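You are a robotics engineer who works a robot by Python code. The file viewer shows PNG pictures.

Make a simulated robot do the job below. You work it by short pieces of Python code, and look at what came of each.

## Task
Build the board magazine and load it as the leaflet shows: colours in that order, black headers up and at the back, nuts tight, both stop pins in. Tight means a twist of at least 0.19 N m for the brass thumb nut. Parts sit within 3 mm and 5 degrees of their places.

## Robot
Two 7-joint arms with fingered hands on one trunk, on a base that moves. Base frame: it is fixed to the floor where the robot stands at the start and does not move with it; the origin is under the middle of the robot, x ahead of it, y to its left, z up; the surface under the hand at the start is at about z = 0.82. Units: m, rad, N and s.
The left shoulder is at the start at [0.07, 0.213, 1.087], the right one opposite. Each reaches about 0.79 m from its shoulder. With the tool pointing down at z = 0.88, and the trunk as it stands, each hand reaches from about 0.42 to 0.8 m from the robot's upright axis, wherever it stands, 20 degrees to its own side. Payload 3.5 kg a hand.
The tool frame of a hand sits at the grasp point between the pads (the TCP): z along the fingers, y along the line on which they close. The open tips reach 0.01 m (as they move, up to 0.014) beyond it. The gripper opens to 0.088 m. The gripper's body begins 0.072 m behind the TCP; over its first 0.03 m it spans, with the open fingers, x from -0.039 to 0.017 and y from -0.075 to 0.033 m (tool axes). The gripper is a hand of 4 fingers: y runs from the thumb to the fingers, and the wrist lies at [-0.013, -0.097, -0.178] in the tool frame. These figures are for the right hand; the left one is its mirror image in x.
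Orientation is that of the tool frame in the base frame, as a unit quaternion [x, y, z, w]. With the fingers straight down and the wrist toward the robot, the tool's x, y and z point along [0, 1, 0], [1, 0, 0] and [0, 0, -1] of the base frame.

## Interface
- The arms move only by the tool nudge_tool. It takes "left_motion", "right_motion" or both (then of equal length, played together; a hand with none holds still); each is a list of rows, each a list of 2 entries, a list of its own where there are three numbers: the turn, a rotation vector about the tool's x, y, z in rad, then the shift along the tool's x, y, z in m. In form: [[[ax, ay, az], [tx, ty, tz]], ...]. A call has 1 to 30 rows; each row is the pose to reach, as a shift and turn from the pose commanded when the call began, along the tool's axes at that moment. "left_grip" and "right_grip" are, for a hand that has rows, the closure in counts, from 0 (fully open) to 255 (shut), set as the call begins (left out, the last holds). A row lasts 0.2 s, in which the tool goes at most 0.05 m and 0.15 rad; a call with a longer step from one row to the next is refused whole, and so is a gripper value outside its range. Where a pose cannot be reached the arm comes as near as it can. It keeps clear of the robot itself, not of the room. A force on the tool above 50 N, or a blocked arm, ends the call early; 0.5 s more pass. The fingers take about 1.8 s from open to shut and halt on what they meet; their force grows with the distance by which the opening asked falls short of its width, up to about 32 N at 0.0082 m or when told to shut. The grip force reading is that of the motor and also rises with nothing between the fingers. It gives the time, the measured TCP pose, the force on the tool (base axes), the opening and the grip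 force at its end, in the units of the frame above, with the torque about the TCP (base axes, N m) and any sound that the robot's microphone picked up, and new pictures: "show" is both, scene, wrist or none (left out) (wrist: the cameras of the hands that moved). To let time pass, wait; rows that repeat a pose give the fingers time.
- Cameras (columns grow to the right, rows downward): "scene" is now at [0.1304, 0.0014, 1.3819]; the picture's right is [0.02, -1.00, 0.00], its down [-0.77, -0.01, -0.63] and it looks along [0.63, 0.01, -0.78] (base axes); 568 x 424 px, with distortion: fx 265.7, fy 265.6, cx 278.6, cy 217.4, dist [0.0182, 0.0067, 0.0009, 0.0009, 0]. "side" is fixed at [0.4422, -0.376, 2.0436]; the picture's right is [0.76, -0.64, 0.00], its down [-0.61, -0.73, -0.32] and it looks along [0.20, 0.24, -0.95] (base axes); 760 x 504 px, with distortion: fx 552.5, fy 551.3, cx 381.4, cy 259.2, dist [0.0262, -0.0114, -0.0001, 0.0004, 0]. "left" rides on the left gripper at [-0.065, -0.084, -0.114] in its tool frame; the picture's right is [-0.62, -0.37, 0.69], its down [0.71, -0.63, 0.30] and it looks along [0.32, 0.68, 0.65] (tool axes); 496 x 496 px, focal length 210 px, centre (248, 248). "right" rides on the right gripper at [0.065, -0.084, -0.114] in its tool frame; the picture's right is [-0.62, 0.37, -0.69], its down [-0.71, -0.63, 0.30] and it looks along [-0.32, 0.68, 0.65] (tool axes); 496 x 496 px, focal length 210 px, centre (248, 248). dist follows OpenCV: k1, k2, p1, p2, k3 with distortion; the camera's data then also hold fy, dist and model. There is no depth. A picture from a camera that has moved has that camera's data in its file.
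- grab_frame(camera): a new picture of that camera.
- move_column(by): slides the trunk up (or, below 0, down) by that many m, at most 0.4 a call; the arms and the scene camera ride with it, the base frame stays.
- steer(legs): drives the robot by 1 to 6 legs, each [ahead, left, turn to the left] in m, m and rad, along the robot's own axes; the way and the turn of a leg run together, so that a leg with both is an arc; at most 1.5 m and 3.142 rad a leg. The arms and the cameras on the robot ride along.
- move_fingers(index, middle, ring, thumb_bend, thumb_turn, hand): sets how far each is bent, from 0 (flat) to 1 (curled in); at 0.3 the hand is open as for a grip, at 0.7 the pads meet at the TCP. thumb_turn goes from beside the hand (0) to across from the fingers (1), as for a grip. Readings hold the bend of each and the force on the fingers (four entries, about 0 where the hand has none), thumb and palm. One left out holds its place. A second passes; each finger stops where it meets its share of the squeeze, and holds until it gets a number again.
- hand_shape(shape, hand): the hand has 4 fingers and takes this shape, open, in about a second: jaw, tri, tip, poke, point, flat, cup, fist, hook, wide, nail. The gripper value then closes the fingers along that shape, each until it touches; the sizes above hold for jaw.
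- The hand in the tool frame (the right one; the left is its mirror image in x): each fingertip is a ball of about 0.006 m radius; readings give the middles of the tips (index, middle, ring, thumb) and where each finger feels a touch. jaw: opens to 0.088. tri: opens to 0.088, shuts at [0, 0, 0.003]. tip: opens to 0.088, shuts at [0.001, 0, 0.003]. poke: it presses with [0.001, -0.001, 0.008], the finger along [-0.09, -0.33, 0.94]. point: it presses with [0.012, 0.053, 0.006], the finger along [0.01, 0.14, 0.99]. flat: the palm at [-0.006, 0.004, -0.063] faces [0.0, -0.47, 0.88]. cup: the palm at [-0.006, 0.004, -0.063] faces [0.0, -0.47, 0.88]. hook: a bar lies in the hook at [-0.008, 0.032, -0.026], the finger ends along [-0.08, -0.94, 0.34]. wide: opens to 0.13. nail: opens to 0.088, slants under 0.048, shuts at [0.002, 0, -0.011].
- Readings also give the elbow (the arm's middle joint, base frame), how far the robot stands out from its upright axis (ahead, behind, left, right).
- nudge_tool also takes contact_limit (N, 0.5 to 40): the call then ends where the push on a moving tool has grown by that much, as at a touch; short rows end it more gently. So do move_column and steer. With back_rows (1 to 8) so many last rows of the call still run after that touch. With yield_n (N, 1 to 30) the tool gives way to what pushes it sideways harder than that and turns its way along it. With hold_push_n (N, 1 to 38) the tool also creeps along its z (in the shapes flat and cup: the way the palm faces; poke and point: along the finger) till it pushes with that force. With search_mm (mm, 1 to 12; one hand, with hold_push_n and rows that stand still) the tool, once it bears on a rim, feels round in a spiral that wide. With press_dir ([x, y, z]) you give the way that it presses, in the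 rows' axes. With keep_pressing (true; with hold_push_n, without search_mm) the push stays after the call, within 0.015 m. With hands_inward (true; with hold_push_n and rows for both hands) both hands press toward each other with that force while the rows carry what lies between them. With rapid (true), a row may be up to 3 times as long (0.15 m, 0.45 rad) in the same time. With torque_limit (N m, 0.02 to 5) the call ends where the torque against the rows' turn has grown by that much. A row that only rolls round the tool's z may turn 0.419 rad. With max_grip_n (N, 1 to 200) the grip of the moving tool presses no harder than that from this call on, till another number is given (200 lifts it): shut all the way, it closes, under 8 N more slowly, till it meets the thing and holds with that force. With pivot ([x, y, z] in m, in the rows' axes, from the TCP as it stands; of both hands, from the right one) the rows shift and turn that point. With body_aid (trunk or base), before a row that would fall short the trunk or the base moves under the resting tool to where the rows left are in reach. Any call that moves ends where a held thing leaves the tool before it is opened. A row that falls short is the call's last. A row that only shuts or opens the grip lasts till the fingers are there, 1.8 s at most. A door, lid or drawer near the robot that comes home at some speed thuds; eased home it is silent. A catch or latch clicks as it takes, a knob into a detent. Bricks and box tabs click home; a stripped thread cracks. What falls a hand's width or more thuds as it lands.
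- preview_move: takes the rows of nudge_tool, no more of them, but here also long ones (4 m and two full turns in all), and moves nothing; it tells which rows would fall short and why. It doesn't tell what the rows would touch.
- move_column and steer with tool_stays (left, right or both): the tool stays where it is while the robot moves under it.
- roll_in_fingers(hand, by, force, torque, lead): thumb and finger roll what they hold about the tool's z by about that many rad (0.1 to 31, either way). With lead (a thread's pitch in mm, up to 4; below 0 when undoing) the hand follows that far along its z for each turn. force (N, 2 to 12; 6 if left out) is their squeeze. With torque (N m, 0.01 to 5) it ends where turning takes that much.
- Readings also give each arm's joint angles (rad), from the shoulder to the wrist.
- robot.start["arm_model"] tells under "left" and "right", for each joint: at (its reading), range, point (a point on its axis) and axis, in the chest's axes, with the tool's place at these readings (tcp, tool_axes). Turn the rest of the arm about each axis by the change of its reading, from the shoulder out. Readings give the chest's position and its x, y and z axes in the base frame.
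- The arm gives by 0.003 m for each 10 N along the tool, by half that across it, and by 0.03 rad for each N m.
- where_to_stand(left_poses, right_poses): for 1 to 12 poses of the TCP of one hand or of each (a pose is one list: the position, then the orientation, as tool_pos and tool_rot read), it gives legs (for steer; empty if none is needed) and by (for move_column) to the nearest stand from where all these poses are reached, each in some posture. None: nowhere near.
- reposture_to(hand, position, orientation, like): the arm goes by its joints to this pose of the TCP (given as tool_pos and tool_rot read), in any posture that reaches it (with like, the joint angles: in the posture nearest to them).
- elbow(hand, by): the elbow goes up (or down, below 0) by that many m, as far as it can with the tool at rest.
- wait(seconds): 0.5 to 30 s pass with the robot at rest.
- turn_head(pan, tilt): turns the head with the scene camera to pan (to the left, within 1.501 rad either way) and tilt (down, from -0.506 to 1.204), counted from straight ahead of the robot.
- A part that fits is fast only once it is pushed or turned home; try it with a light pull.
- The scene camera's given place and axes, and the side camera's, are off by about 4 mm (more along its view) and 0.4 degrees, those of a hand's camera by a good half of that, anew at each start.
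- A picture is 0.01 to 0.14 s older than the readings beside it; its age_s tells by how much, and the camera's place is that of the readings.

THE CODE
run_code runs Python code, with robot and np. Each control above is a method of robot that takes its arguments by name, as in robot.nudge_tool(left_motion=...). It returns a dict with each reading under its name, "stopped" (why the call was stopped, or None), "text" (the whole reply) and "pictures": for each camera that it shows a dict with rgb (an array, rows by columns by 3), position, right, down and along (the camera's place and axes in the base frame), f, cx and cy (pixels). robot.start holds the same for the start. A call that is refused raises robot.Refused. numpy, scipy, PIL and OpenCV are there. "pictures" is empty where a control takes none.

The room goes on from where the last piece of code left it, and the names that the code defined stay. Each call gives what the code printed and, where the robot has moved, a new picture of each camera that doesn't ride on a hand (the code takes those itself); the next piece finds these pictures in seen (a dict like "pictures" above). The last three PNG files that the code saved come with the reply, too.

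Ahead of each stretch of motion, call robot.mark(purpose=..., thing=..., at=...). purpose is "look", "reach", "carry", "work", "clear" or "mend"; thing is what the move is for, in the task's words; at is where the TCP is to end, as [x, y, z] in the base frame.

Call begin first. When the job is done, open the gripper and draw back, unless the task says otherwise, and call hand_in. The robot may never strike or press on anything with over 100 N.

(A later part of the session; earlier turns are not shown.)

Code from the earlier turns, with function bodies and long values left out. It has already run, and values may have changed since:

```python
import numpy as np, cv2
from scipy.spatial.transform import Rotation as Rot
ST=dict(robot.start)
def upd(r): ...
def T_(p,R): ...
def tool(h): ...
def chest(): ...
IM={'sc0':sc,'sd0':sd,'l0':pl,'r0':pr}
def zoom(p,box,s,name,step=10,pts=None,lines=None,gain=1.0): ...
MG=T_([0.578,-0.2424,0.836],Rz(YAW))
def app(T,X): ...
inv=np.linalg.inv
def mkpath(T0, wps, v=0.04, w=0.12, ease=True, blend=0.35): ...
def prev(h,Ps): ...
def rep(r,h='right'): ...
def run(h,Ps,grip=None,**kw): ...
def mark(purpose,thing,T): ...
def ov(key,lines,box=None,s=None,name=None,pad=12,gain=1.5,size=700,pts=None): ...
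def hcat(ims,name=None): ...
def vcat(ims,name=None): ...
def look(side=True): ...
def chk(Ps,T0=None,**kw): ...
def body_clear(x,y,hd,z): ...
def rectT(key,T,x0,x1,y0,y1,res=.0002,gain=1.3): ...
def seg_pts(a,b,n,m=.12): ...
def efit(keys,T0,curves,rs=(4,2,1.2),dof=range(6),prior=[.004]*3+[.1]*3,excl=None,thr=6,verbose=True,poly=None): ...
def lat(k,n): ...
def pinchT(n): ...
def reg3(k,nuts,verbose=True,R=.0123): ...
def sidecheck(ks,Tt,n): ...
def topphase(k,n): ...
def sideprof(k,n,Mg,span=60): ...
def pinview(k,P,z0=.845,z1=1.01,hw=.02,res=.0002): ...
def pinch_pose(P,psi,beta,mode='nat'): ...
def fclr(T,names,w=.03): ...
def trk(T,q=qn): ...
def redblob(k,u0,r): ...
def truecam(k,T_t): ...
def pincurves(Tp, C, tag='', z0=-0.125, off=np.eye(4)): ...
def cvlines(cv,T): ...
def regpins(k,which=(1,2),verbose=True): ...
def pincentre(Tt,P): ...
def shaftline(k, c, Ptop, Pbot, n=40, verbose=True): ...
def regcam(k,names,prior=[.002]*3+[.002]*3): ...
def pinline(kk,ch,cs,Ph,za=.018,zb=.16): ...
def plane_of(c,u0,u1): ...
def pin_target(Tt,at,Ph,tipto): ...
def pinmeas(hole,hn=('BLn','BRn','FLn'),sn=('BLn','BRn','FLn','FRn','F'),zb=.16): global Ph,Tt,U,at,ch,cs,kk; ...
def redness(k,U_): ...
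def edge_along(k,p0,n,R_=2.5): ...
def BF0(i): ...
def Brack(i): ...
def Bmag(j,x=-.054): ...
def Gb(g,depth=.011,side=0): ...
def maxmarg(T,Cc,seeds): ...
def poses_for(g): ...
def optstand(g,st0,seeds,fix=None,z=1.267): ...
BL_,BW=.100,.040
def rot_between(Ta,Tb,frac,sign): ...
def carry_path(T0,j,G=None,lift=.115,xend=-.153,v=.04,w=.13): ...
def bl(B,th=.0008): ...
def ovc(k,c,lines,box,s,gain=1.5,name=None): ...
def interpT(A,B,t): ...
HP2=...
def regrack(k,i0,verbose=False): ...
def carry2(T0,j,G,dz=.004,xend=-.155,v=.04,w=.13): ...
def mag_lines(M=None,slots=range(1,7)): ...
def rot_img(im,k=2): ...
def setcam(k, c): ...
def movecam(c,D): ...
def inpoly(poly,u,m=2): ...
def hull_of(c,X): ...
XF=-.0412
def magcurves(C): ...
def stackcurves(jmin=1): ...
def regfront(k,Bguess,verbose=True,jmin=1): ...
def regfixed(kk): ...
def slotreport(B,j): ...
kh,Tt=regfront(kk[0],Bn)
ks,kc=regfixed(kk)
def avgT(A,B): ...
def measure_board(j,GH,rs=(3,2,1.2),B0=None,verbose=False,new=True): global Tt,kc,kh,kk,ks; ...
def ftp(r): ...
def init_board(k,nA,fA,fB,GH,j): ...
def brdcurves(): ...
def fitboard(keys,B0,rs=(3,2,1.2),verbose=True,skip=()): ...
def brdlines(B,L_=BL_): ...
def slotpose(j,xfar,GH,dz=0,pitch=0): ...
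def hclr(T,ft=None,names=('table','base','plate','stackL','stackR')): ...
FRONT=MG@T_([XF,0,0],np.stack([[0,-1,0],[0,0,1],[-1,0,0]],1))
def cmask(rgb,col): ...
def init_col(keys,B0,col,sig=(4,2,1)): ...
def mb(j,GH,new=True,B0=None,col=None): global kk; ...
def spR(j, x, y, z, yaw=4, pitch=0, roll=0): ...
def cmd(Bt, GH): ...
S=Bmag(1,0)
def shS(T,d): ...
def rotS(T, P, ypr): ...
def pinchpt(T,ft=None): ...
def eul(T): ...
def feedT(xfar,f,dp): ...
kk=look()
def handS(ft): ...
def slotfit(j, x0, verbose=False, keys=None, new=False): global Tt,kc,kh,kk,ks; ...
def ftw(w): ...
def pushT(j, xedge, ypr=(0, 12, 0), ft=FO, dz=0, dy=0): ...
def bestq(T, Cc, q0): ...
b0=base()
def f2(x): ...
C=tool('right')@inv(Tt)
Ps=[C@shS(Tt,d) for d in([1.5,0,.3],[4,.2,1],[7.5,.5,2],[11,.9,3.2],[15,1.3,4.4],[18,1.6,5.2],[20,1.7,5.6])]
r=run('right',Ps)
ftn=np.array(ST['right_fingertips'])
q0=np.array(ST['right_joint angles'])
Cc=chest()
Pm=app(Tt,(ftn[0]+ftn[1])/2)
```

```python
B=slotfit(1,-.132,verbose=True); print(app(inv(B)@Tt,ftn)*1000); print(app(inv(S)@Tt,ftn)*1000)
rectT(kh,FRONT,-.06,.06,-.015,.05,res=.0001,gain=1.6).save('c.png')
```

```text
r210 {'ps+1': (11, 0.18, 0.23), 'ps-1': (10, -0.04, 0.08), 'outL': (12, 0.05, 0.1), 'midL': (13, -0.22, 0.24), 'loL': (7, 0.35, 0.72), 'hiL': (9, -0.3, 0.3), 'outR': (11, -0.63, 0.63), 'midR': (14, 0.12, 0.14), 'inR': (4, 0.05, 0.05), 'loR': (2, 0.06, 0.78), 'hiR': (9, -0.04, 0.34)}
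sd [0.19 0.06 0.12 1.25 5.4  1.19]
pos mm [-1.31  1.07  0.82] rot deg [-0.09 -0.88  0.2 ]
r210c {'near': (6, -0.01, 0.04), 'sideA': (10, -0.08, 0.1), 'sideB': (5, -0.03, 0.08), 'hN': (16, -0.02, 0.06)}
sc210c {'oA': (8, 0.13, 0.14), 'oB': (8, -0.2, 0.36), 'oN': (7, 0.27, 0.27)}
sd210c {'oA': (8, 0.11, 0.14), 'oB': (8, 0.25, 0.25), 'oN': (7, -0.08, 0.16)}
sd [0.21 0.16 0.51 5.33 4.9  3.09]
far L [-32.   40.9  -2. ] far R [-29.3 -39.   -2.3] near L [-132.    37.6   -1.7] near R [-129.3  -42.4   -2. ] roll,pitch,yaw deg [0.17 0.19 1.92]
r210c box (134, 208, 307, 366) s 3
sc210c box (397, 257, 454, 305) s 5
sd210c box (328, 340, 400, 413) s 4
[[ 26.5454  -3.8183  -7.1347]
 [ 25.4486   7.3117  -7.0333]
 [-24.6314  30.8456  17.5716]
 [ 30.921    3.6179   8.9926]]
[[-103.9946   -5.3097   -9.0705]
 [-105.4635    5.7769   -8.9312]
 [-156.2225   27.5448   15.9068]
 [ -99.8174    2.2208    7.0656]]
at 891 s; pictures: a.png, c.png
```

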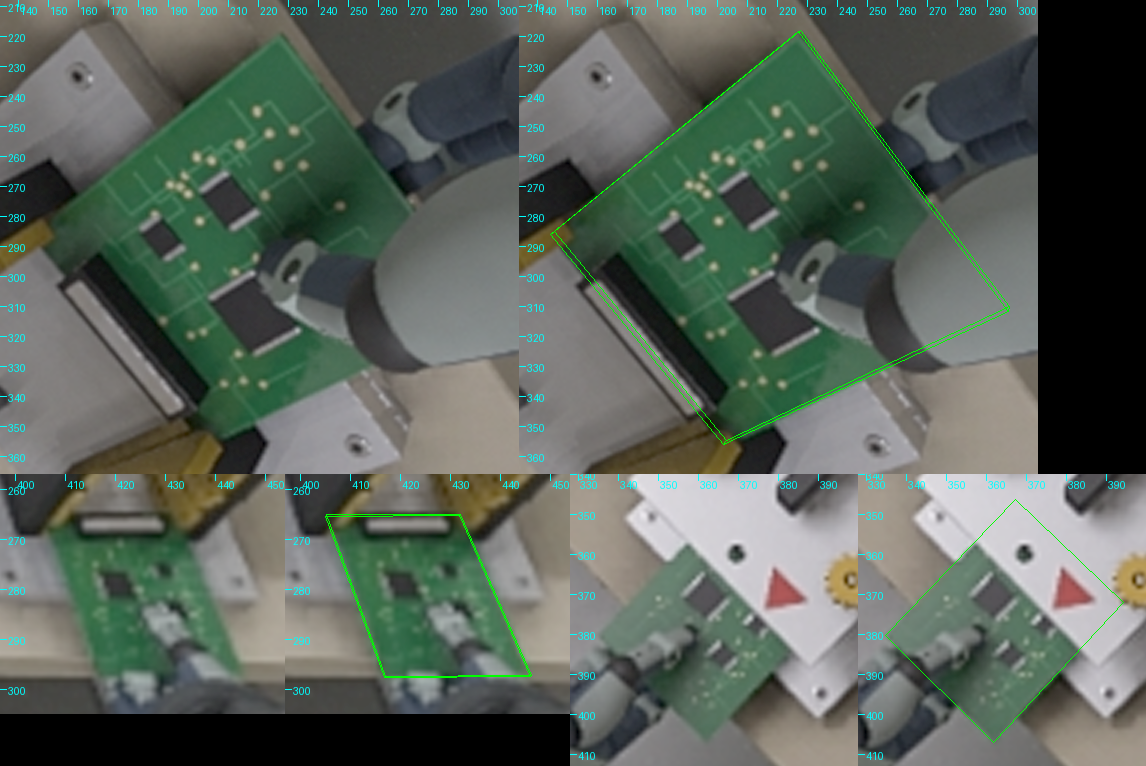

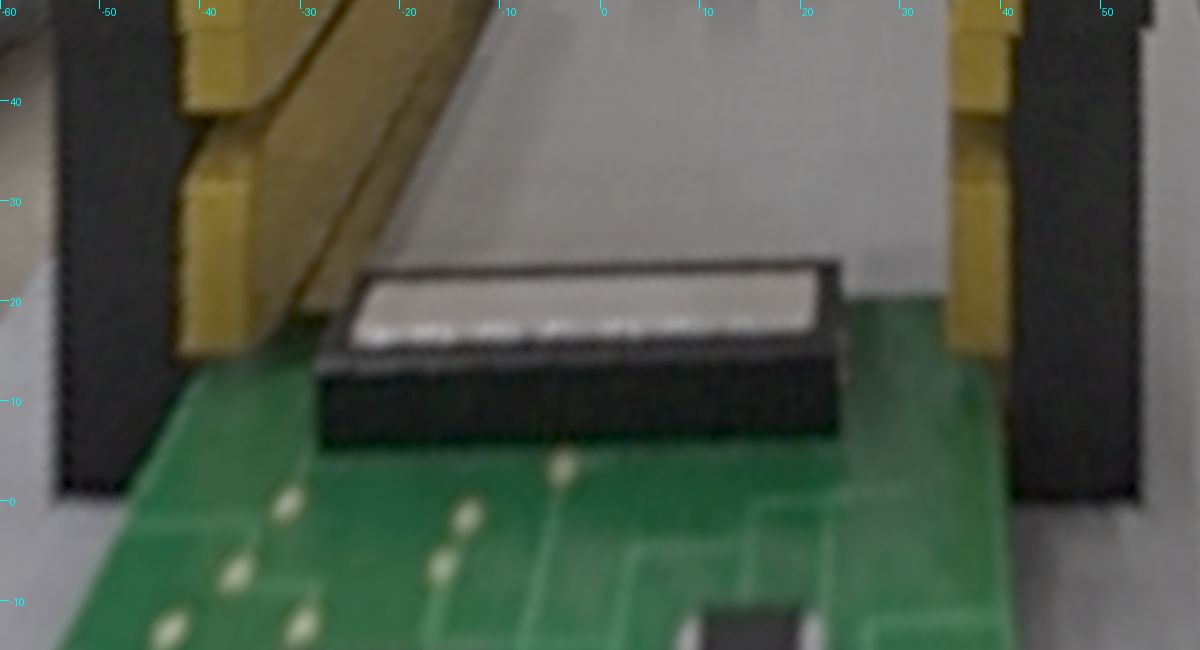

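```python
mark('mend','green board',tool('right'))
r=upd(robot.move_fingers(thumb_bend=.78,hand='right')); ftp(r); print(r.get('right_touch'))
B=slotfit(1,-.131,new=True); ftn=np.array(ST['right_fingertips']); print(app(inv(B)@Tt,ftn)*1000); print(app(inv(S)@Tt,ftn)*1000, hclr(Tt))
print(body_clear(b0[0]+.06,b0[1]+.004,b0[2],1.268))
```

```text
t 892.3 bend [0.62, 0.66, 1.0, 0.74, 1.0] tips [[0.0035, 0.0136, 0.0043], [-0.0072, 0.0109, 0.0034], [0.0025, 0.0042, -0.0015]] ff [4.5, 2.3, 8.3] w 0.0003 9.8 F [0.3, 0.2, 0.6]
[[0.0059, 0.02, -0.0192], [-0.0061, 0.0079, 0.0011], [-0.0248, 0.012, -0.0246], [0.0021, 0.0082, -0.0004]]
far L [-31.3  39.4  -1. ] far R [-30.1 -40.6  -1.3] near L [-131.3   37.9   -3.5] near R [-130.   -42.1   -3.8] roll,pitch,yaw deg [ 0.24 -1.41  0.89]
r211c box (134, 205, 306, 363) s 3
sc211c box (397, 256, 454, 306) s 5
sd211c box (329, 340, 400, 413) s 4
[[ 26.0258  -2.9587  -6.2052]
 [ 26.2671   8.1104  -6.1218]
 [-23.6871  30.1586  23.609 ]
 [ 23.8373   0.7431   4.0177]]
[[-104.4263   -4.6656   -9.2148]
 [-104.3591    6.4054   -9.0805]
 [-155.3654   27.5476   19.4998]
 [-106.9226   -1.0435    0.966 ]] [(8.1, 'table', 12), (19.2, 'base', 10)]
[(0.081, 'wallL', 'upper'), ('col', 0.438)]
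at 892 s; pictures: scene, side, a.png
```

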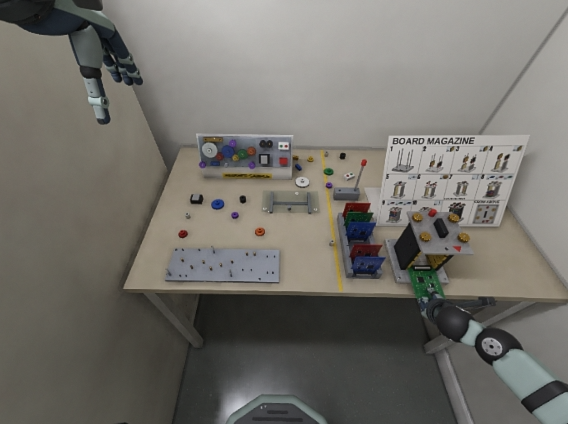

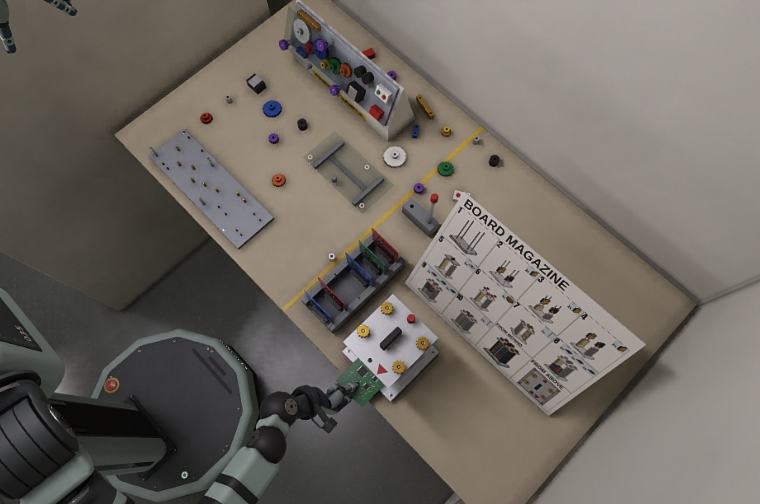

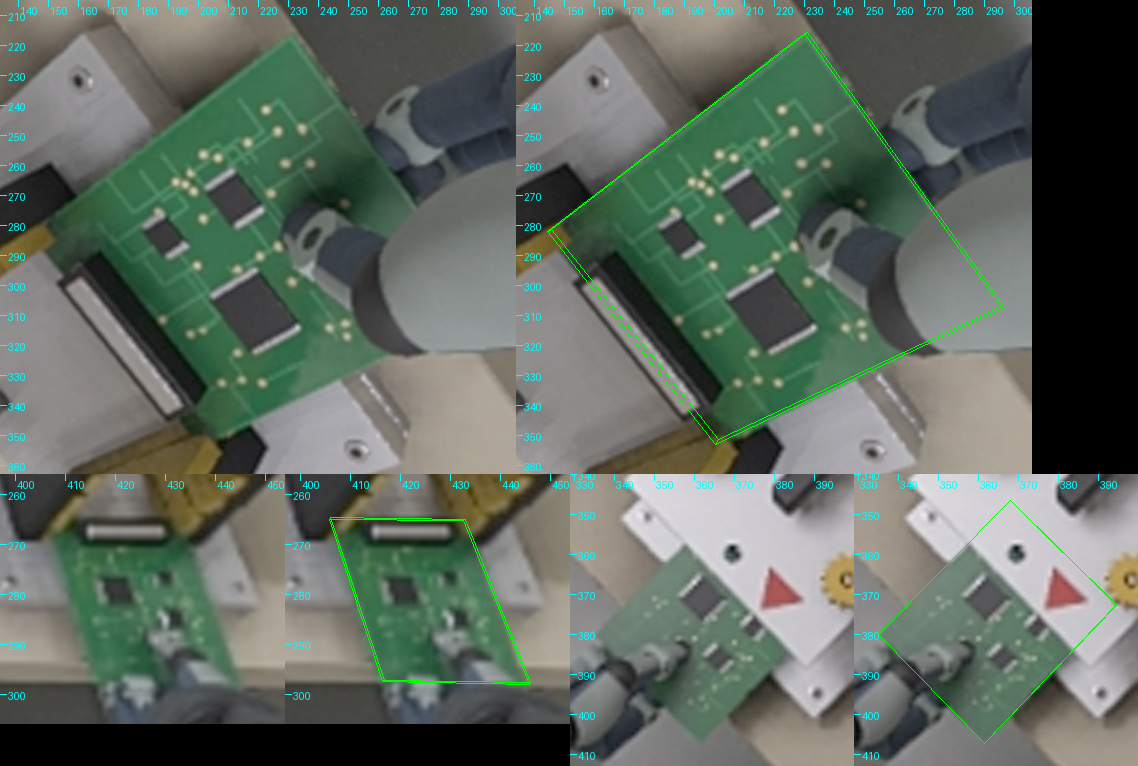

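```python
mark('carry','green board',tool('right'))
r=rep(robot.steer(legs=[[.035,0,0]],tool_stays='right')); ftp(r); print(r['robot x, y, heading'],r.get('right_touch'))
B=slotfit(1,-.131,new=True); ftn=np.array(ST['right_fingertips']); print(app(inv(B)@Tt,ftn)*1000); print(app(inv(S)@Tt,ftn)*1000, hclr(Tt),eul(Tt))
for d in([10,0,2],[14,0,2],[14,0,3.5],[17,0,3.5]): print(d,hclr(shS(Tt,d)))
```

```text
t 894.1 stopped: None | pos [0.4735, -0.2498, 0.8508] F [-0.8, 2.3, 0.4] M [0.0, -0.07, 0.09] w 0.0003 ff 10.0
  q [2.728, 2.084, -0.185, 1.93, 0.227, 0.782, 1.028] elbow [0.0907, -0.3308, 1.1194] chest [0.0263, 0.1351, 1.2685] fingers [5.1, 2.4, 3.7, 0.1, 8.5, 0.1]
  extra {'right_touch': [[0.0055, 0.0199, -0.0183], [-0.0063, 0.0081, 0.0012], [-0.025, 0.0123, -0.025], [0.0021, 0.0082, -0.0003]]}
t 894.1 bend [0.62, 0.66, 1.0, 0.74, 1.0] tips [[0.0035, 0.0136, 0.0043], [-0.0072, 0.0109, 0.0034], [0.0025, 0.0042, -0.0015]] ff [5.1, 2.4, 8.5] w 0.0003 10.0 F [-0.8, 2.3, 0.4]
[0.0235, 0.1371, 0.076] [[0.0055, 0.0199, -0.0183], [-0.0063, 0.0081, 0.0012], [-0.025, 0.0123, -0.025], [0.0021, 0.0082, -0.0003]]
far L [-31.6  39.3  -2.9] far R [-30.6 -40.7  -2.8] near L [-131.6   38.    -5.1] near R [-130.6  -42.    -5.1] roll,pitch,yaw deg [-0.04 -1.3   0.74]
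r212c box (134, 205, 306, 362) s 3
sc212c box (400, 267, 458, 319) s 5
sd212c box (328, 340, 400, 413) s 4
[[ 26.3712  -3.0013  -6.704 ]
 [ 26.5945   8.0677  -6.5669]
 [-23.5086  29.895   23.0761]
 [ 24.1375   0.6483   3.5279]]
[[-104.5271   -4.6539  -11.1873]
 [-104.4497    6.4171  -11.0546]
 [-155.489    27.6125   17.427 ]
 [-107.039    -1.0278   -1.0118]] [(6.4, 'table', 12), (19.1, 'base', 10)] [ -5.1  17.8 -14.2]
[10, 0, 2] [(3.5, 'table', 13), (9.4, 'base', 10)]
[14, 0, 2] [(2.8, 'table', 13), (5.5, 'base', 10)]
[14, 0, 3.5] [(4.3, 'table', 13), (6.0, 'base', 10)]
[17, 0, 3.5] [(3.2, 'base', 10), (3.2, 'table', 14)]
at 894 s; pictures: scene, side, a.png
```

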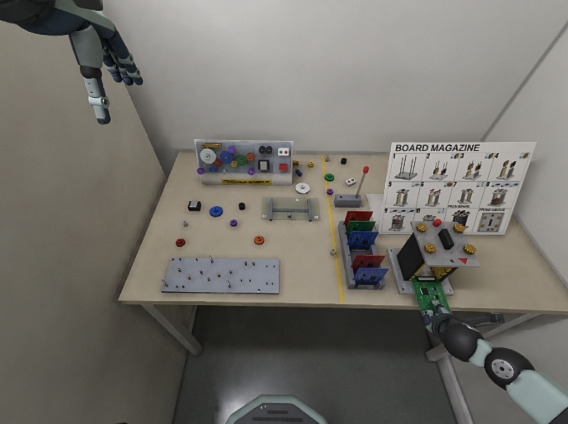

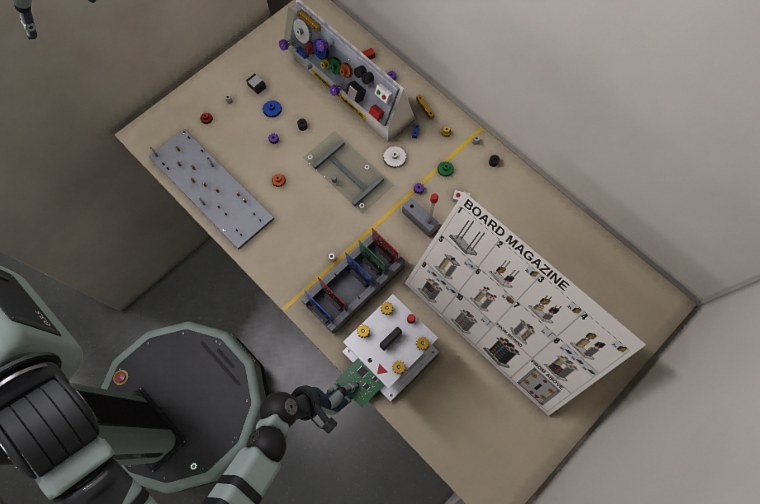

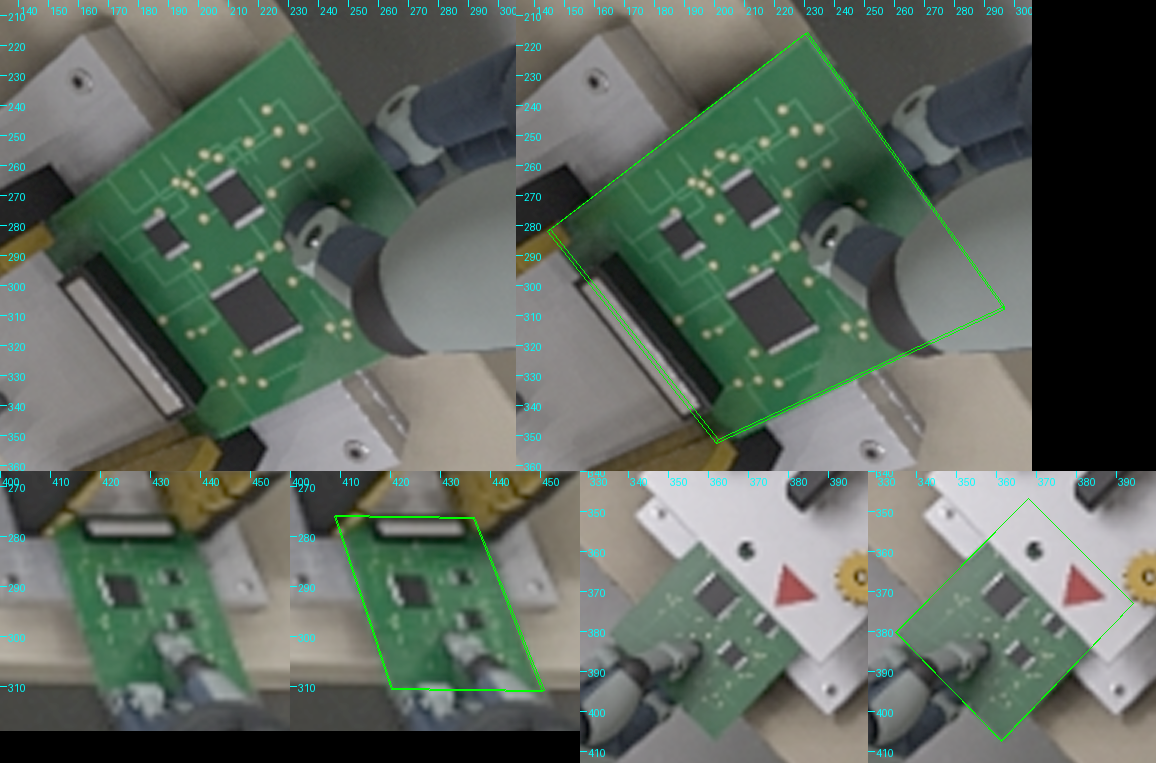

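```python
C=tool('right')@inv(Tt); Pf=app(B,[BL_,0,0])
T1=shS(rotS(Tt,Pf,[-.5,1.6,0]),[15,.8,.7]); print(hclr(T1))
Ps=mkpath(tool('right'),[C@shS(rotS(Tt,Pf,[-.3,.8,0]),[3,.8,.4]),C@T1],v=.003,w=.02); print(len(Ps)); prev('right',Ps)
mark('carry','green board',Ps[-1])
r=run('right',Ps); ftp(r); print(r.get('right_touch'))
B=slotfit(1,-.116,new=True); ftn=np.array(ST['right_fingertips']); print(app(inv(B)@Tt,ftn)*1000); print(app(inv(S)@Tt,ftn)*1000, hclr(Tt),eul(Tt))
```

```text
[(4.1, 'table', 13), (4.9, 'base', 10)]
7
every row is in reach
t 895.7 stopped: None | pos [0.4883, -0.2489, 0.853] F [-1.2, 1.1, 1.0] M [0.03, -0.07, 0.04] w 0.0003 ff 9.4
  q [2.827, 2.112, -0.185, 1.904, 0.372, 0.817, 1.082] elbow [0.1072, -0.3237, 1.1094] chest [0.0261, 0.1349, 1.2685] fingers [5.0, 2.8, 2.7, 0.0, 8.2, 0.0]
  extra {'right_touch': [[0.0064, 0.0199, -0.0186], [-0.0066, 0.0078, 0.0011], [-0.0241, 0.012, -0.0249], [0.002, 0.0083, -0.0013]], "right joints allow a turn about the tool's z of": [2.618, -0.349]}
  err mm [-0.1807 -1.6691 -0.825 ] deg [ 0.0987 -0.0423  0.2432]
t 895.7 bend [0.62, 0.66, 1.0, 0.74, 1.0] tips [[0.0035, 0.0136, 0.0043], [-0.0072, 0.0109, 0.0034], [0.003, 0.005, -0.003]] ff [5.0, 2.8, 8.2] w 0.0003 9.4 F [-1.2, 1.1, 1.0]
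[[0.0064, 0.0199, -0.0186], [-0.0066, 0.0078, 0.0011], [-0.0241, 0.012, -0.0249], [0.002, 0.0083, -0.0013]]
far L [-16.2  39.   -1.2] far R [-16.4 -41.   -0.9] near L [-116.2   39.3   -0.5] near R [-116.4  -40.7   -0.2] roll,pitch,yaw deg [-0.21  0.4  -0.12]
r213c box (134, 205, 306, 361) s 3
sc213c box (399, 262, 457, 313) s 5
sd213c box (333, 335, 405, 408) s 4
[[ 26.5347  -2.8413  -6.0143]
 [ 26.623    8.2292  -5.8534]
 [-23.9387  29.3866  23.4951]
 [ 22.5059   0.2184   4.0806]]
[[ -89.8122   -3.667    -6.5215]
 [ -89.6992    7.4038   -6.4015]
 [-140.0094   28.7765   23.2218]
 [ -93.7639   -0.5621    3.5901]] [(5.7, 'base', 10), (5.8, 'table', 14)] [ -5.3  19.1 -14.3]
at 896 s; pictures: scene, side, a.png
```

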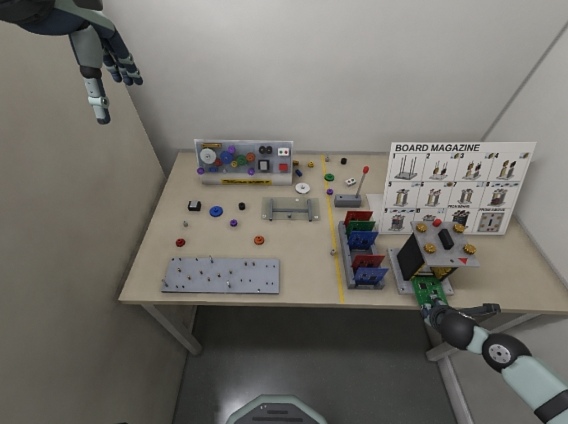

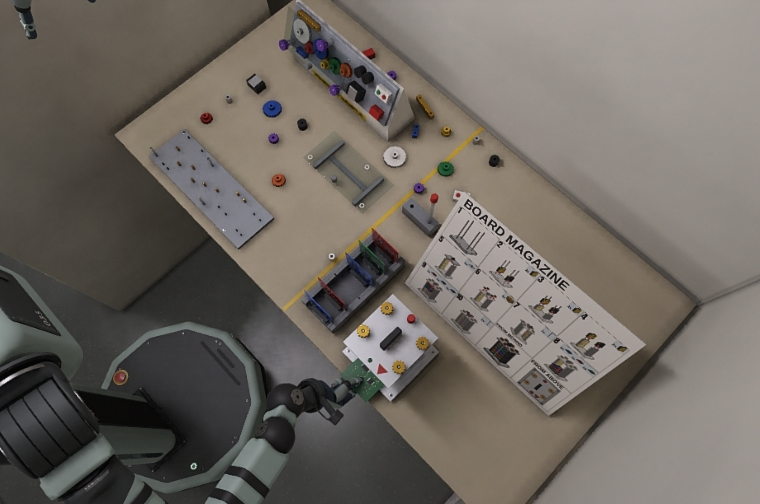

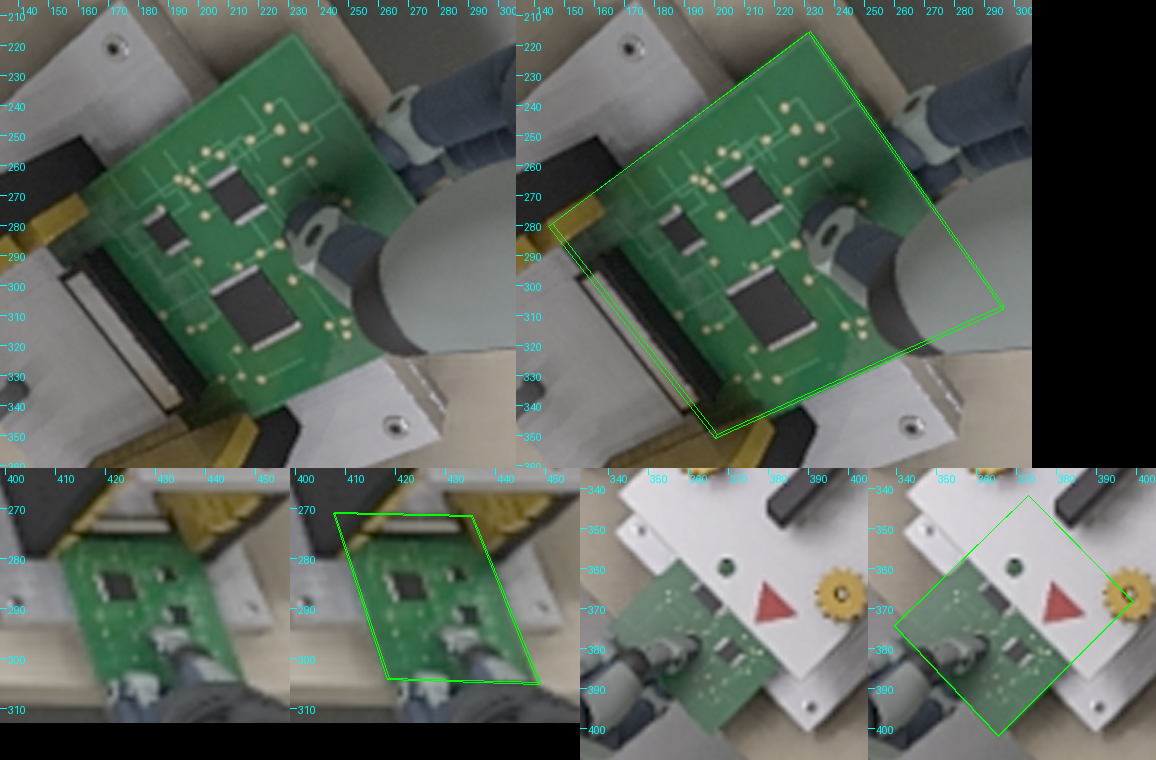

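```python
mark('clear','green board',shS(tool('right'),[-36,36,-14]))
r=upd(robot.move_fingers(thumb_bend=.5,hand='right')); ftp(r); print(r.get('right_touch'))
B=slotfit(1,-.116,new=True); ftn=np.array(ST['right_fingertips']); print((app(inv(S)@Tt,ftn)*1000).round(1))
D=[(0,4,0),(-.5,10,-.3),(-3,18,-1.3),(-7,27,-2.8),(-11.5,35,-5),(-16,41,-8),(-21,44,-11.5),(-28,43,-14),(-36,38,-14.5)]
for d in D: print(d,hclr(shS(Tt,d),names=('table','base','stackL','rack','brd1')))
C=tool('right')@inv(Tt); Ps=[C@shS(Tt,d) for d in D]; chk(Ps,nofing=True); prev('right',Ps)
```

```text
t 896.9 bend [0.61, 0.65, 1.0, 0.59, 1.0] tips [[0.0035, 0.0136, 0.0043], [-0.0065, 0.0125, 0.0025], [-0.0009, -0.0225, 0.0019]] ff [0.1, 0.0, 0.0] w 0.0218 0.0 F [-0.1, -0.1, -0.5]
None
far L [-15.7  39.5  -1.4] far R [-15.1 -40.5  -1.4] near L [-115.6   38.7    0.5] near R [-115.1  -41.3    0.4] roll,pitch,yaw deg [0.02 1.05 0.41]
r214c box (134, 206, 305, 362) s 3
sc214c box (399, 262, 457, 312) s 5
sd214c box (334, 335, 405, 407) s 4
[[ -89.9   -4.1   -6.9]
 [ -91.2    6.    -7.7]
 [-140.5   28.8   22.9]
 [ -79.7    8.7   25.7]]
(0, 4, 0) [(4.9, 'table', 13), (5.8, 'base', 0)]
(-0.5, 10, -0.3) [(4.6, 'table', 13), (6.1, 'base', 0)]
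(-3, 18, -1.3) [(4.0, 'table', 13), (8.1, 'base', 0)]
(-7, 27, -2.8) [(4.3, 'table', 13), (11.7, 'base', 0)]
(-11.5, 35, -5) [(4.3, 'table', 12), (16.0, 'base', 0)]
(-16, 41, -8) [(3.9, 'table', 11), (20.5, 'base', 0)]
(-21, 44, -11.5) [(3.2, 'table', 10), (25.5, 'base', 0)]
(-28, 43, -14) [(4.9, 'table', 0), (29.8, 'base', 20)]
(-36, 38, -14.5) [(11.5, 'table', 0), (36.0, 'base', 20)]
27 rows; ik err 0.0001; margin 0.13; q [ 2.73  2.12 -0.29  2.01  0.12  0.89  0.97] elbow [ 0.088 -0.321  1.108] 
   [(0.048, 'table', 'hand', 0), (0.068, 'base', 'hand', 0), (0.084, 'stackL', 'hand', 3), (0.085, 'plate', 'cam', 0), (0.093, 'rodFL', 'hand', 3), (0.093, 'stackR', 'hand', 0)]
every row is in reach
at 897 s; pictures: scene, side, a.png
```

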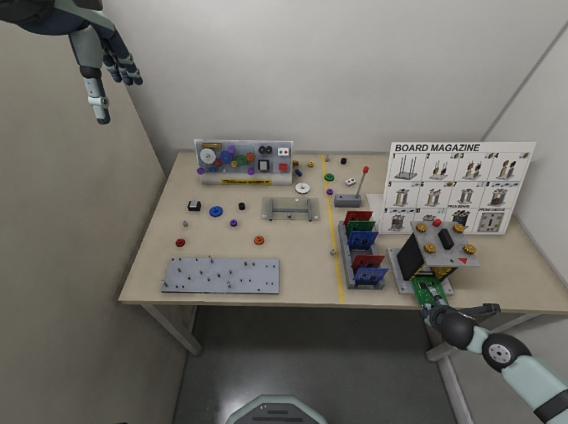

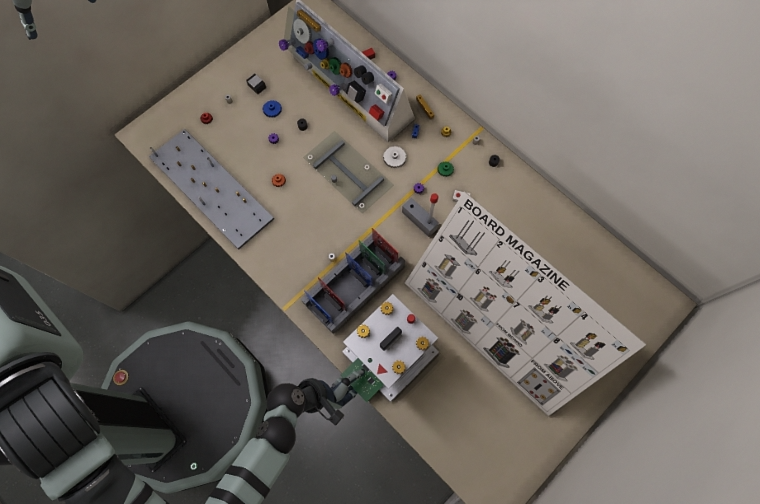

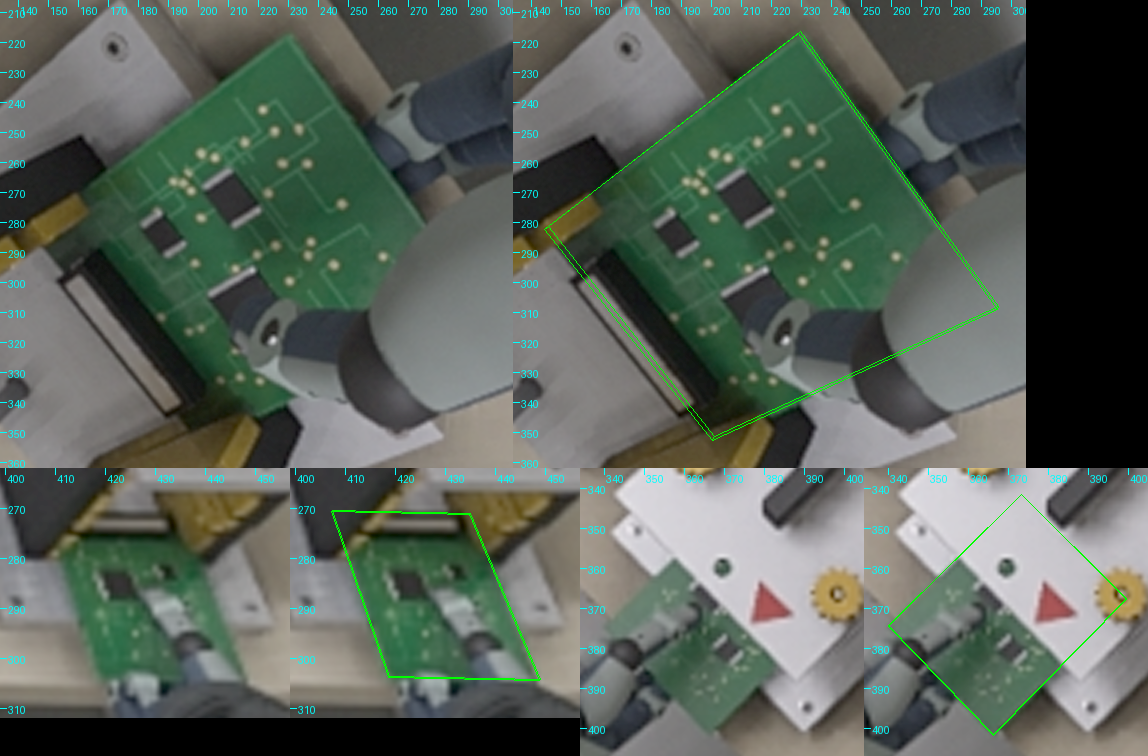

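```python
r=run('right',Ps[:7]); ftp(r); print(r.get('right_touch'))
B=slotfit(1,-.117,new=True); ftn=np.array(ST['right_fingertips']); print((app(inv(S)@Tt,ftn)*1000).round(1),hclr(Tt))
```

```text
t 898.7 stopped: None | pos [0.4651, -0.2067, 0.8417] F [-0.6, 0.1, -0.3] M [-0.02, 0.01, 0.0] w 0.028 ff 0.0
  q [2.803, 2.162, -0.305, 1.991, 0.175, 0.93, 0.97] elbow [0.0932, -0.3132, 1.098] chest [0.026, 0.1351, 1.2678] fingers [0.0, 0.0, 0.0, 0.0, 0.0, 0.0]
  extra {"right joints allow a turn about the tool's z of": [2.618, -0.175]}
  err mm [ 1.1573  0.38   -0.0395] deg [-0.1671 -0.0452 -0.3181]
t 898.7 bend [0.61, 0.65, 1.0, 0.54, 1.0] tips [[0.0035, 0.0136, 0.0043], [-0.0065, 0.0125, 0.0025], [-0.0025, -0.0276, 0.0024]] ff [0.0, 0.0, 0.0] w 0.028 0.0 F [-0.6, 0.1, -0.3]
None
far L [-18.1  40.5   2.4] far R [-20.1 -39.3  -2.4] near L [-118.1   43.     2.9] near R [-120.1  -36.8   -1.9] roll,pitch,yaw deg [ 3.45  0.23 -1.45]
r215c box (79, 171, 246, 345) s 3
sc215c box (399, 262, 455, 314) s 5
sd215c box (331, 335, 403, 407) s 4
[[-110.4   40.5  -21.1]
 [-111.6   50.6  -22. ]
 [-161.4   73.5    7.9]
 [ -98.5   55.8   15.8]] [(0.4, 'table', 10), (25.0, 'base', 0)]
at 899 s; pictures: scene, side, a.png
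```

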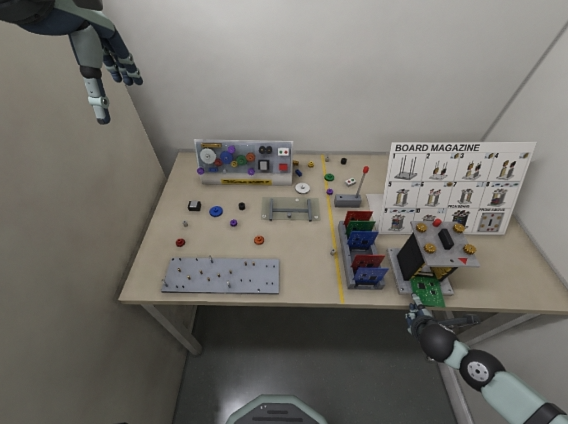

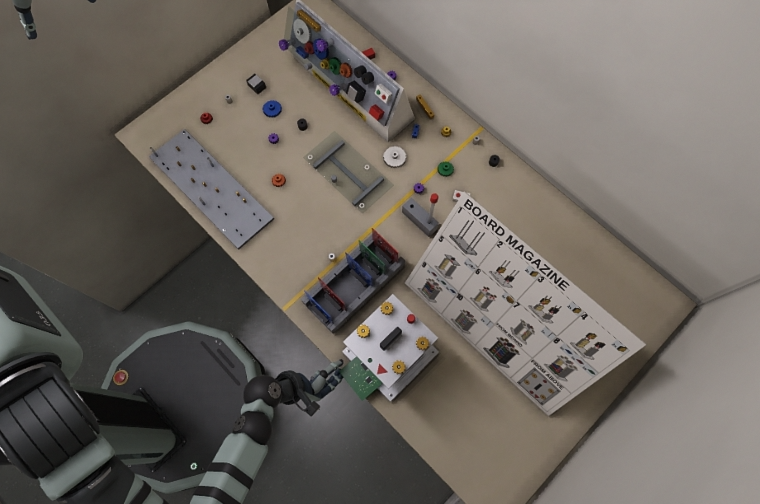

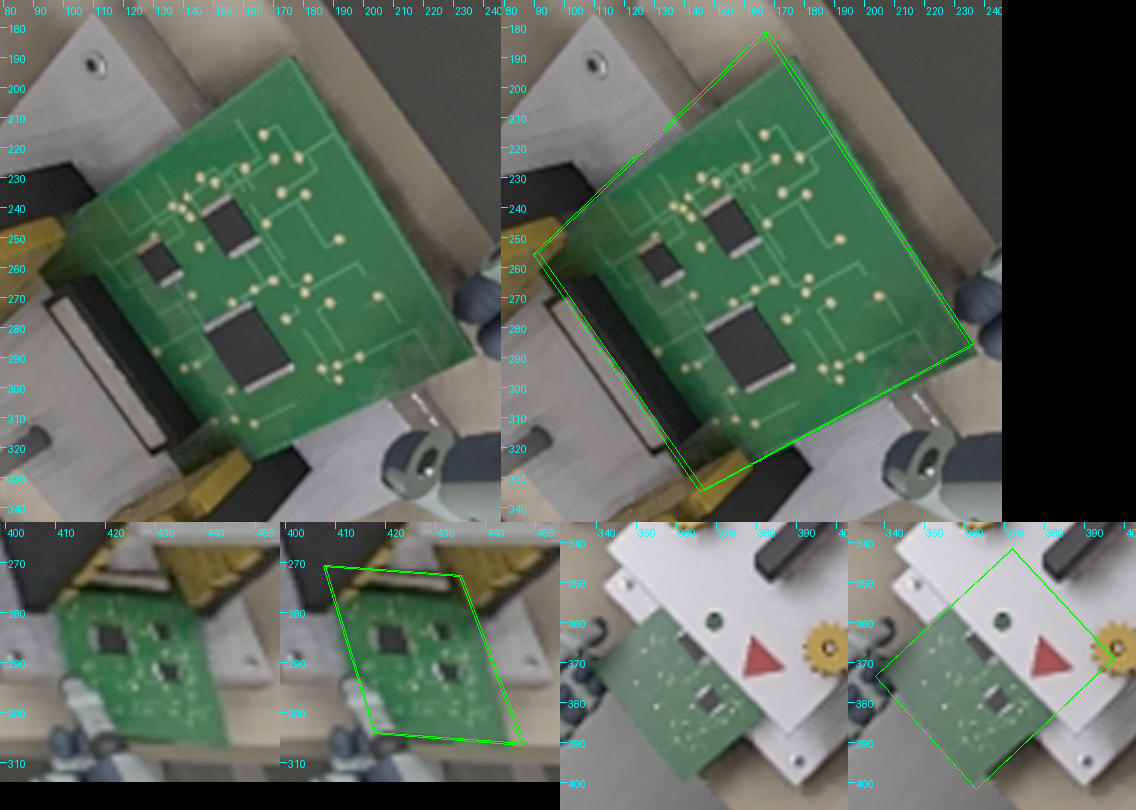

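```python
def slotfit(j,x0,verbose=False,new=False,yaw=0,pitch=0,rs=(4,2.5,1.5,1.2)):
    # board lying in the slot: hidden edges are left out
    global kk,kh,ks,kc,Tt
    if new: kk=look()
    xm=(XF+x0+BL_)/2
    B0=Bmag(j,xm)@T_([0,0,0],Rot.from_euler('ZY',[yaw,pitch],degrees=True).as_matrix())@T_([x0-xm,0,0],np.eye(3)); kh,Tt=regfront(kk[0],B0,verbose,jmin=j); ks,kc=regfixed(kk); t=.0008
    L=min(BL_,XF-x0-.003)
    cv={'near':seg_pts([0,-BW,-t],[0,-.014,-t],8,.1),'nearL':seg_pts([0,.0,-t],[0,BW,-t],8,.1),'sideA':seg_pts([0,-BW,-t],[L,-BW,-t],12,.05),'sideB':seg_pts([0,BW,t],[L,BW,t],12,.05),'hN':seg_pts([.0836,-.025,t],[.0836,.025,t],16,.05),
        'oA':seg_pts([0,-BW,0],[L*.6,-BW,0],8,.05),'oB':seg_pts([0,BW,0],[L*.6,BW,0],8,.05),'oN':(np.vstack([seg_pts([0,s*BW,0],[0,s*.02,0],4,.15)[0] for s in(1,-1)]),np.tile([0,1.,0],(8,1)))}
    ks_=[kh,kc]+([ks] if x0<-.09 else []); ex={k:(['oA','oB','oN'] if k[0]=='r' else ['near','nearL','sideA','sideB','hN']) for k in ks_}
    B=efit(ks_,B0,cv,rs=rs,prior=[.004,.002,.002,.01,.02,.02],excl=ex,poly=HP2,verbose=verbose); slotreport(B,j)
    a=ov(kh,brdlines(B)[:6],pad=10,size=640); b=hcat([ov(kc,brdlines(B)[:6],pad=8,size=330),ov(ks,brdlines(B)[:6],pad=6,size=330)]); vcat([a,b],'a.png'); return B
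B=slotfit(1,-.117,verbose=True,yaw=-5,pitch=-4); print((app(inv(S)@Tt,ftn)*1000).round(1),hclr(Tt))
zoom(IM[kk[2]],(70,30,160,135),9,'b.png',gain=1.4)
```

```text
r215 {'ps+1': (7, 0.08, 0.08), 'ps-1': (7, -0.01, 0.04), 'outL': (15, 0.04, 0.48), 'midL': (12, -0.04, 0.1), 'loL': (7, 0.58, 0.58), 'hiL': (9, -0.21, 0.64), 'outR': (8, -0.48, 0.48), 'midR': (8, 0.26, 0.26), 'inR': (6, 0.11, 0.18), 'loR': (1, 0.62, 0.62), 'hiR': (6, -0.42, 0.52)}
sd [0.19 0.06 0.12 1.41 3.64 1.25]
pos mm [-0.97 -1.15  0.65] rot deg [-0.03 -0.08  0.3 ]
r215c {'near': (8, -0.08, 0.08), 'nearL': (5, 0.03, 0.05), 'sideA': (12, 0.18, 0.35), 'sideB': (9, -0.14, 0.29), 'hN': (16, -0.01, 0.11)}
sc215c {'oA': (8, -0.16, 0.17), 'oB': (7, 0.45, 0.65), 'oN': (8, 0.51, 0.51)}
sd215c {'oA': (8, 0.05, 0.06), 'oB': (7, 0.06, 0.28), 'oN': (8, 0.3, 0.3)}
sd [0.19 0.2  0.37 5.95 3.1  4.31]
far L [-12.4  38.5  -1.6] far R [-19.8 -41.1  -1.6] near L [-111.9   47.8   -5.6] near R [-119.3  -31.9   -5.6] roll,pitch,yaw deg [-0.1  -2.28 -5.31]
r215c box (77, 178, 247, 342) s 3
sc215c box (399, 261, 453, 314) s 6
sd215c box (332, 334, 404, 406) s 4
[[-110.4   40.5  -21.1]
 [-111.6   50.6  -22. ]
 [-161.4   73.5    7.9]
 [ -98.5   55.8   15.8]] [(0.4, 'table', 10), (25.0, 'base', 0)]
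at 899 s; pictures: a.png, b.png
```

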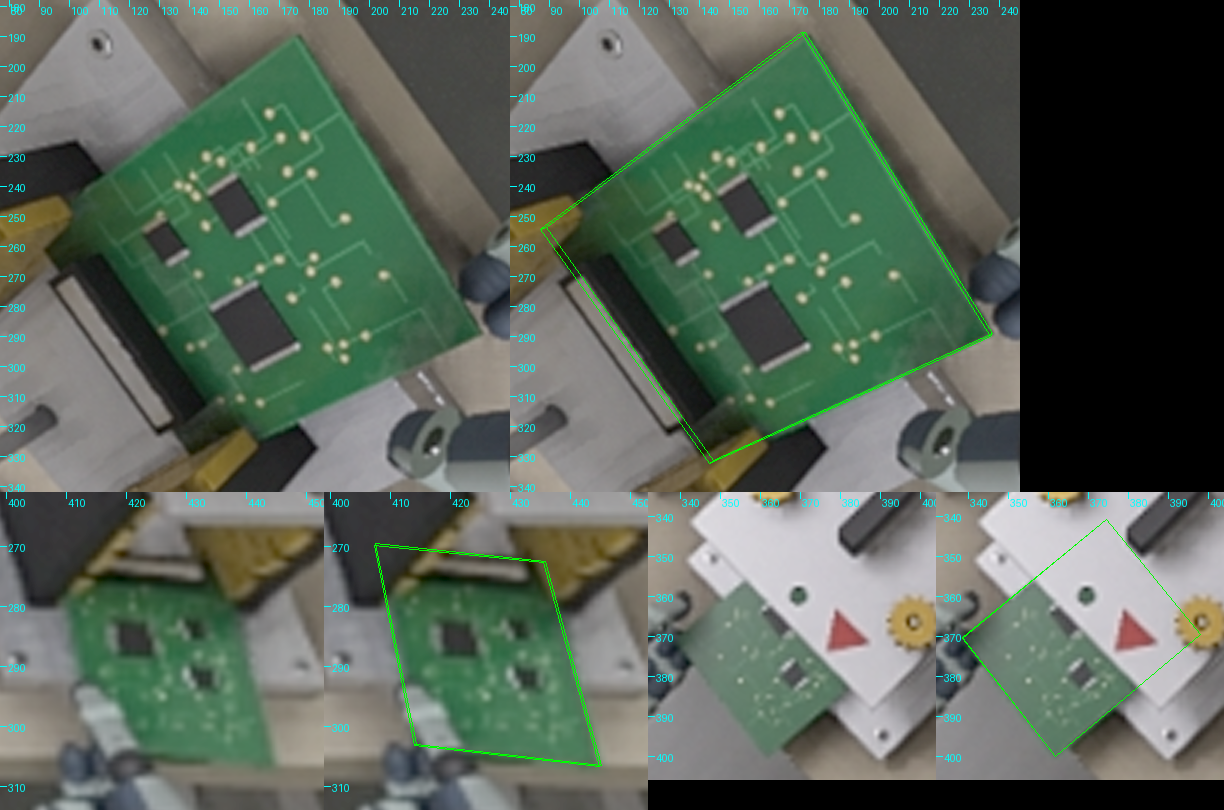

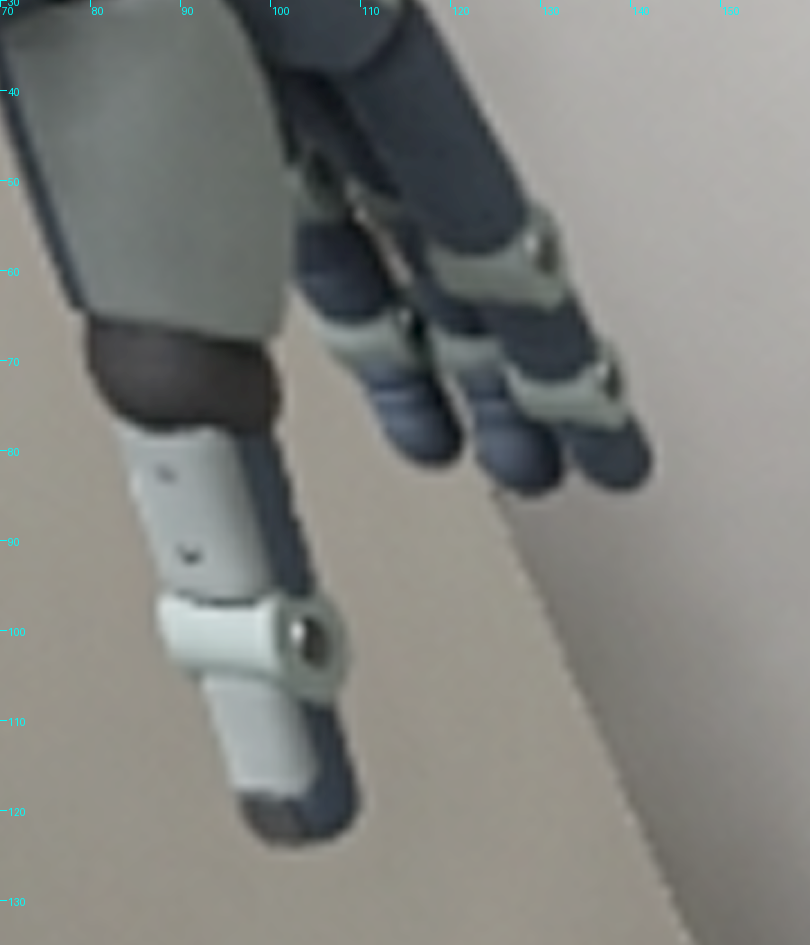

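```python
C=tool('right')@inv(Tt)
Pa=[C@shS(Tt,d) for d in([-4,0,.3],[-11,0,.5],[-17,-2,1])]
Tb=pushT(1,-.123,(0,11,2),dz=-.0042,dy=.003); Tc=pushT(1,-.053,(0,11,2),dz=-.0003,dy=-.002)
Pb=mkpath(Pa[-1],[C@Tb],v=.009,w=.06); Pc=mkpath(Pb[-1],[C@Tc],v=.02,w=.06)
print(len(Pb)); prev('right',Pa+Pb+Pc); chk(Pa+Pb+Pc,nofing=True)
for i,T in enumerate(Pb):
    for lag in(0,1.5):
        w=min(.088,.014+.0098*(i+1+lag)); T_i=inv(C)@T; print(i,round(w,3),hclr(T_i,ftw(w))[0],(app(inv(S)@T_i,ftw(w))*1000).round(1)[[0,1]].tolist())
```

```text
10
every row is in reach
54 rows; ik err 0.0002; margin 0.13; q [ 2.84  1.94 -0.14  1.84  0.41  0.41  1.38] elbow [ 0.123 -0.346  1.154] 
   [(0.043, 'plate', 'hand', 53), (0.055, 'stackR', 'hand', 53), (0.06, 'table', 'hand', 0), (0.061, 'base', 'hand', 53), (0.064, 'stackL', 'hand', 53), (0.104, 'rack', 'hand', 0)]
0 0.024 (11.1, 'table', 10) [[-126.6, 33.8, -21.3], [-126.5, 47.3, -24.9]]
0 0.038 (12.4, 'table', 10) [[-128.2, 32.2, -28.2], [-128.2, 45.7, -31.9]]
1 0.034 (11.4, 'table', 10) [[-126.8, 28.8, -21.1], [-126.7, 42.4, -24.4]]
1 0.048 (13.0, 'table', 10) [[-128.8, 27.4, -27.9], [-128.8, 41.0, -31.3]]
2 0.043 (12.0, 'table', 10) [[-127.0, 23.3, -20.0], [-127.0, 37.0, -22.9]]
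2 0.058 (13.7, 'table', 10) [[-129.6, 22.2, -26.7], [-129.5, 35.9, -29.7]]
3 0.053 (13.0, 'table', 10) [[-127.5, 18.2, -18.8], [-127.5, 32.0, -21.4]]
3 0.068 (14.7, 'table', 10) [[-130.5, 17.4, -25.5], [-130.5, 31.1, -28.1]]
4 0.063 (14.2, 'table', 10) [[-128.2, 13.5, -17.6], [-128.2, 27.3, -19.8]]
4 0.078 (15.9, 'table', 10) [[-131.7, 12.8, -24.2], [-131.7, 26.6, -26.4]]
5 0.073 (15.8, 'table', 10) [[-129.2, 9.0, -16.3], [-129.2, 22.9, -18.1]]
5 0.087 (17.6, 'table', 10) [[-133.1, 8.6, -22.8], [-133.1, 22.5, -24.7]]
6 0.083 (17.7, 'table', 10) [[-130.3, 4.8, -15.0], [-130.4, 18.8, -16.4]]
6 0.088 (18.0, 'table', 10) [[-131.8, 4.7, -17.4], [-131.9, 18.7, -18.8]]
7 0.088 (19.9, 'table', 10) [[-130.5, 0.9, -11.7], [-130.5, 14.9, -12.6]]
7 0.088 (19.9, 'table', 10) [[-130.5, 0.9, -11.7], [-130.5, 14.9, -12.6]]
8 0.088 (22.5, 'table', 10) [[-129.3, -2.3, -6.8], [-129.4, 11.7, -7.4]]
8 0.088 (22.5, 'table', 10) [[-129.3, -2.3, -6.8], [-129.4, 11.7, -7.4]]
9 0.088 (24.3, 'table', 10) [[-128.7, -4.0, -4.2], [-128.8, 10.0, -4.5]]
9 0.088 (24.3, 'table', 10) [[-128.7, -4.0, -4.2], [-128.8, 10.0, -4.5]]
at 899 s; pictures: scene, side
```

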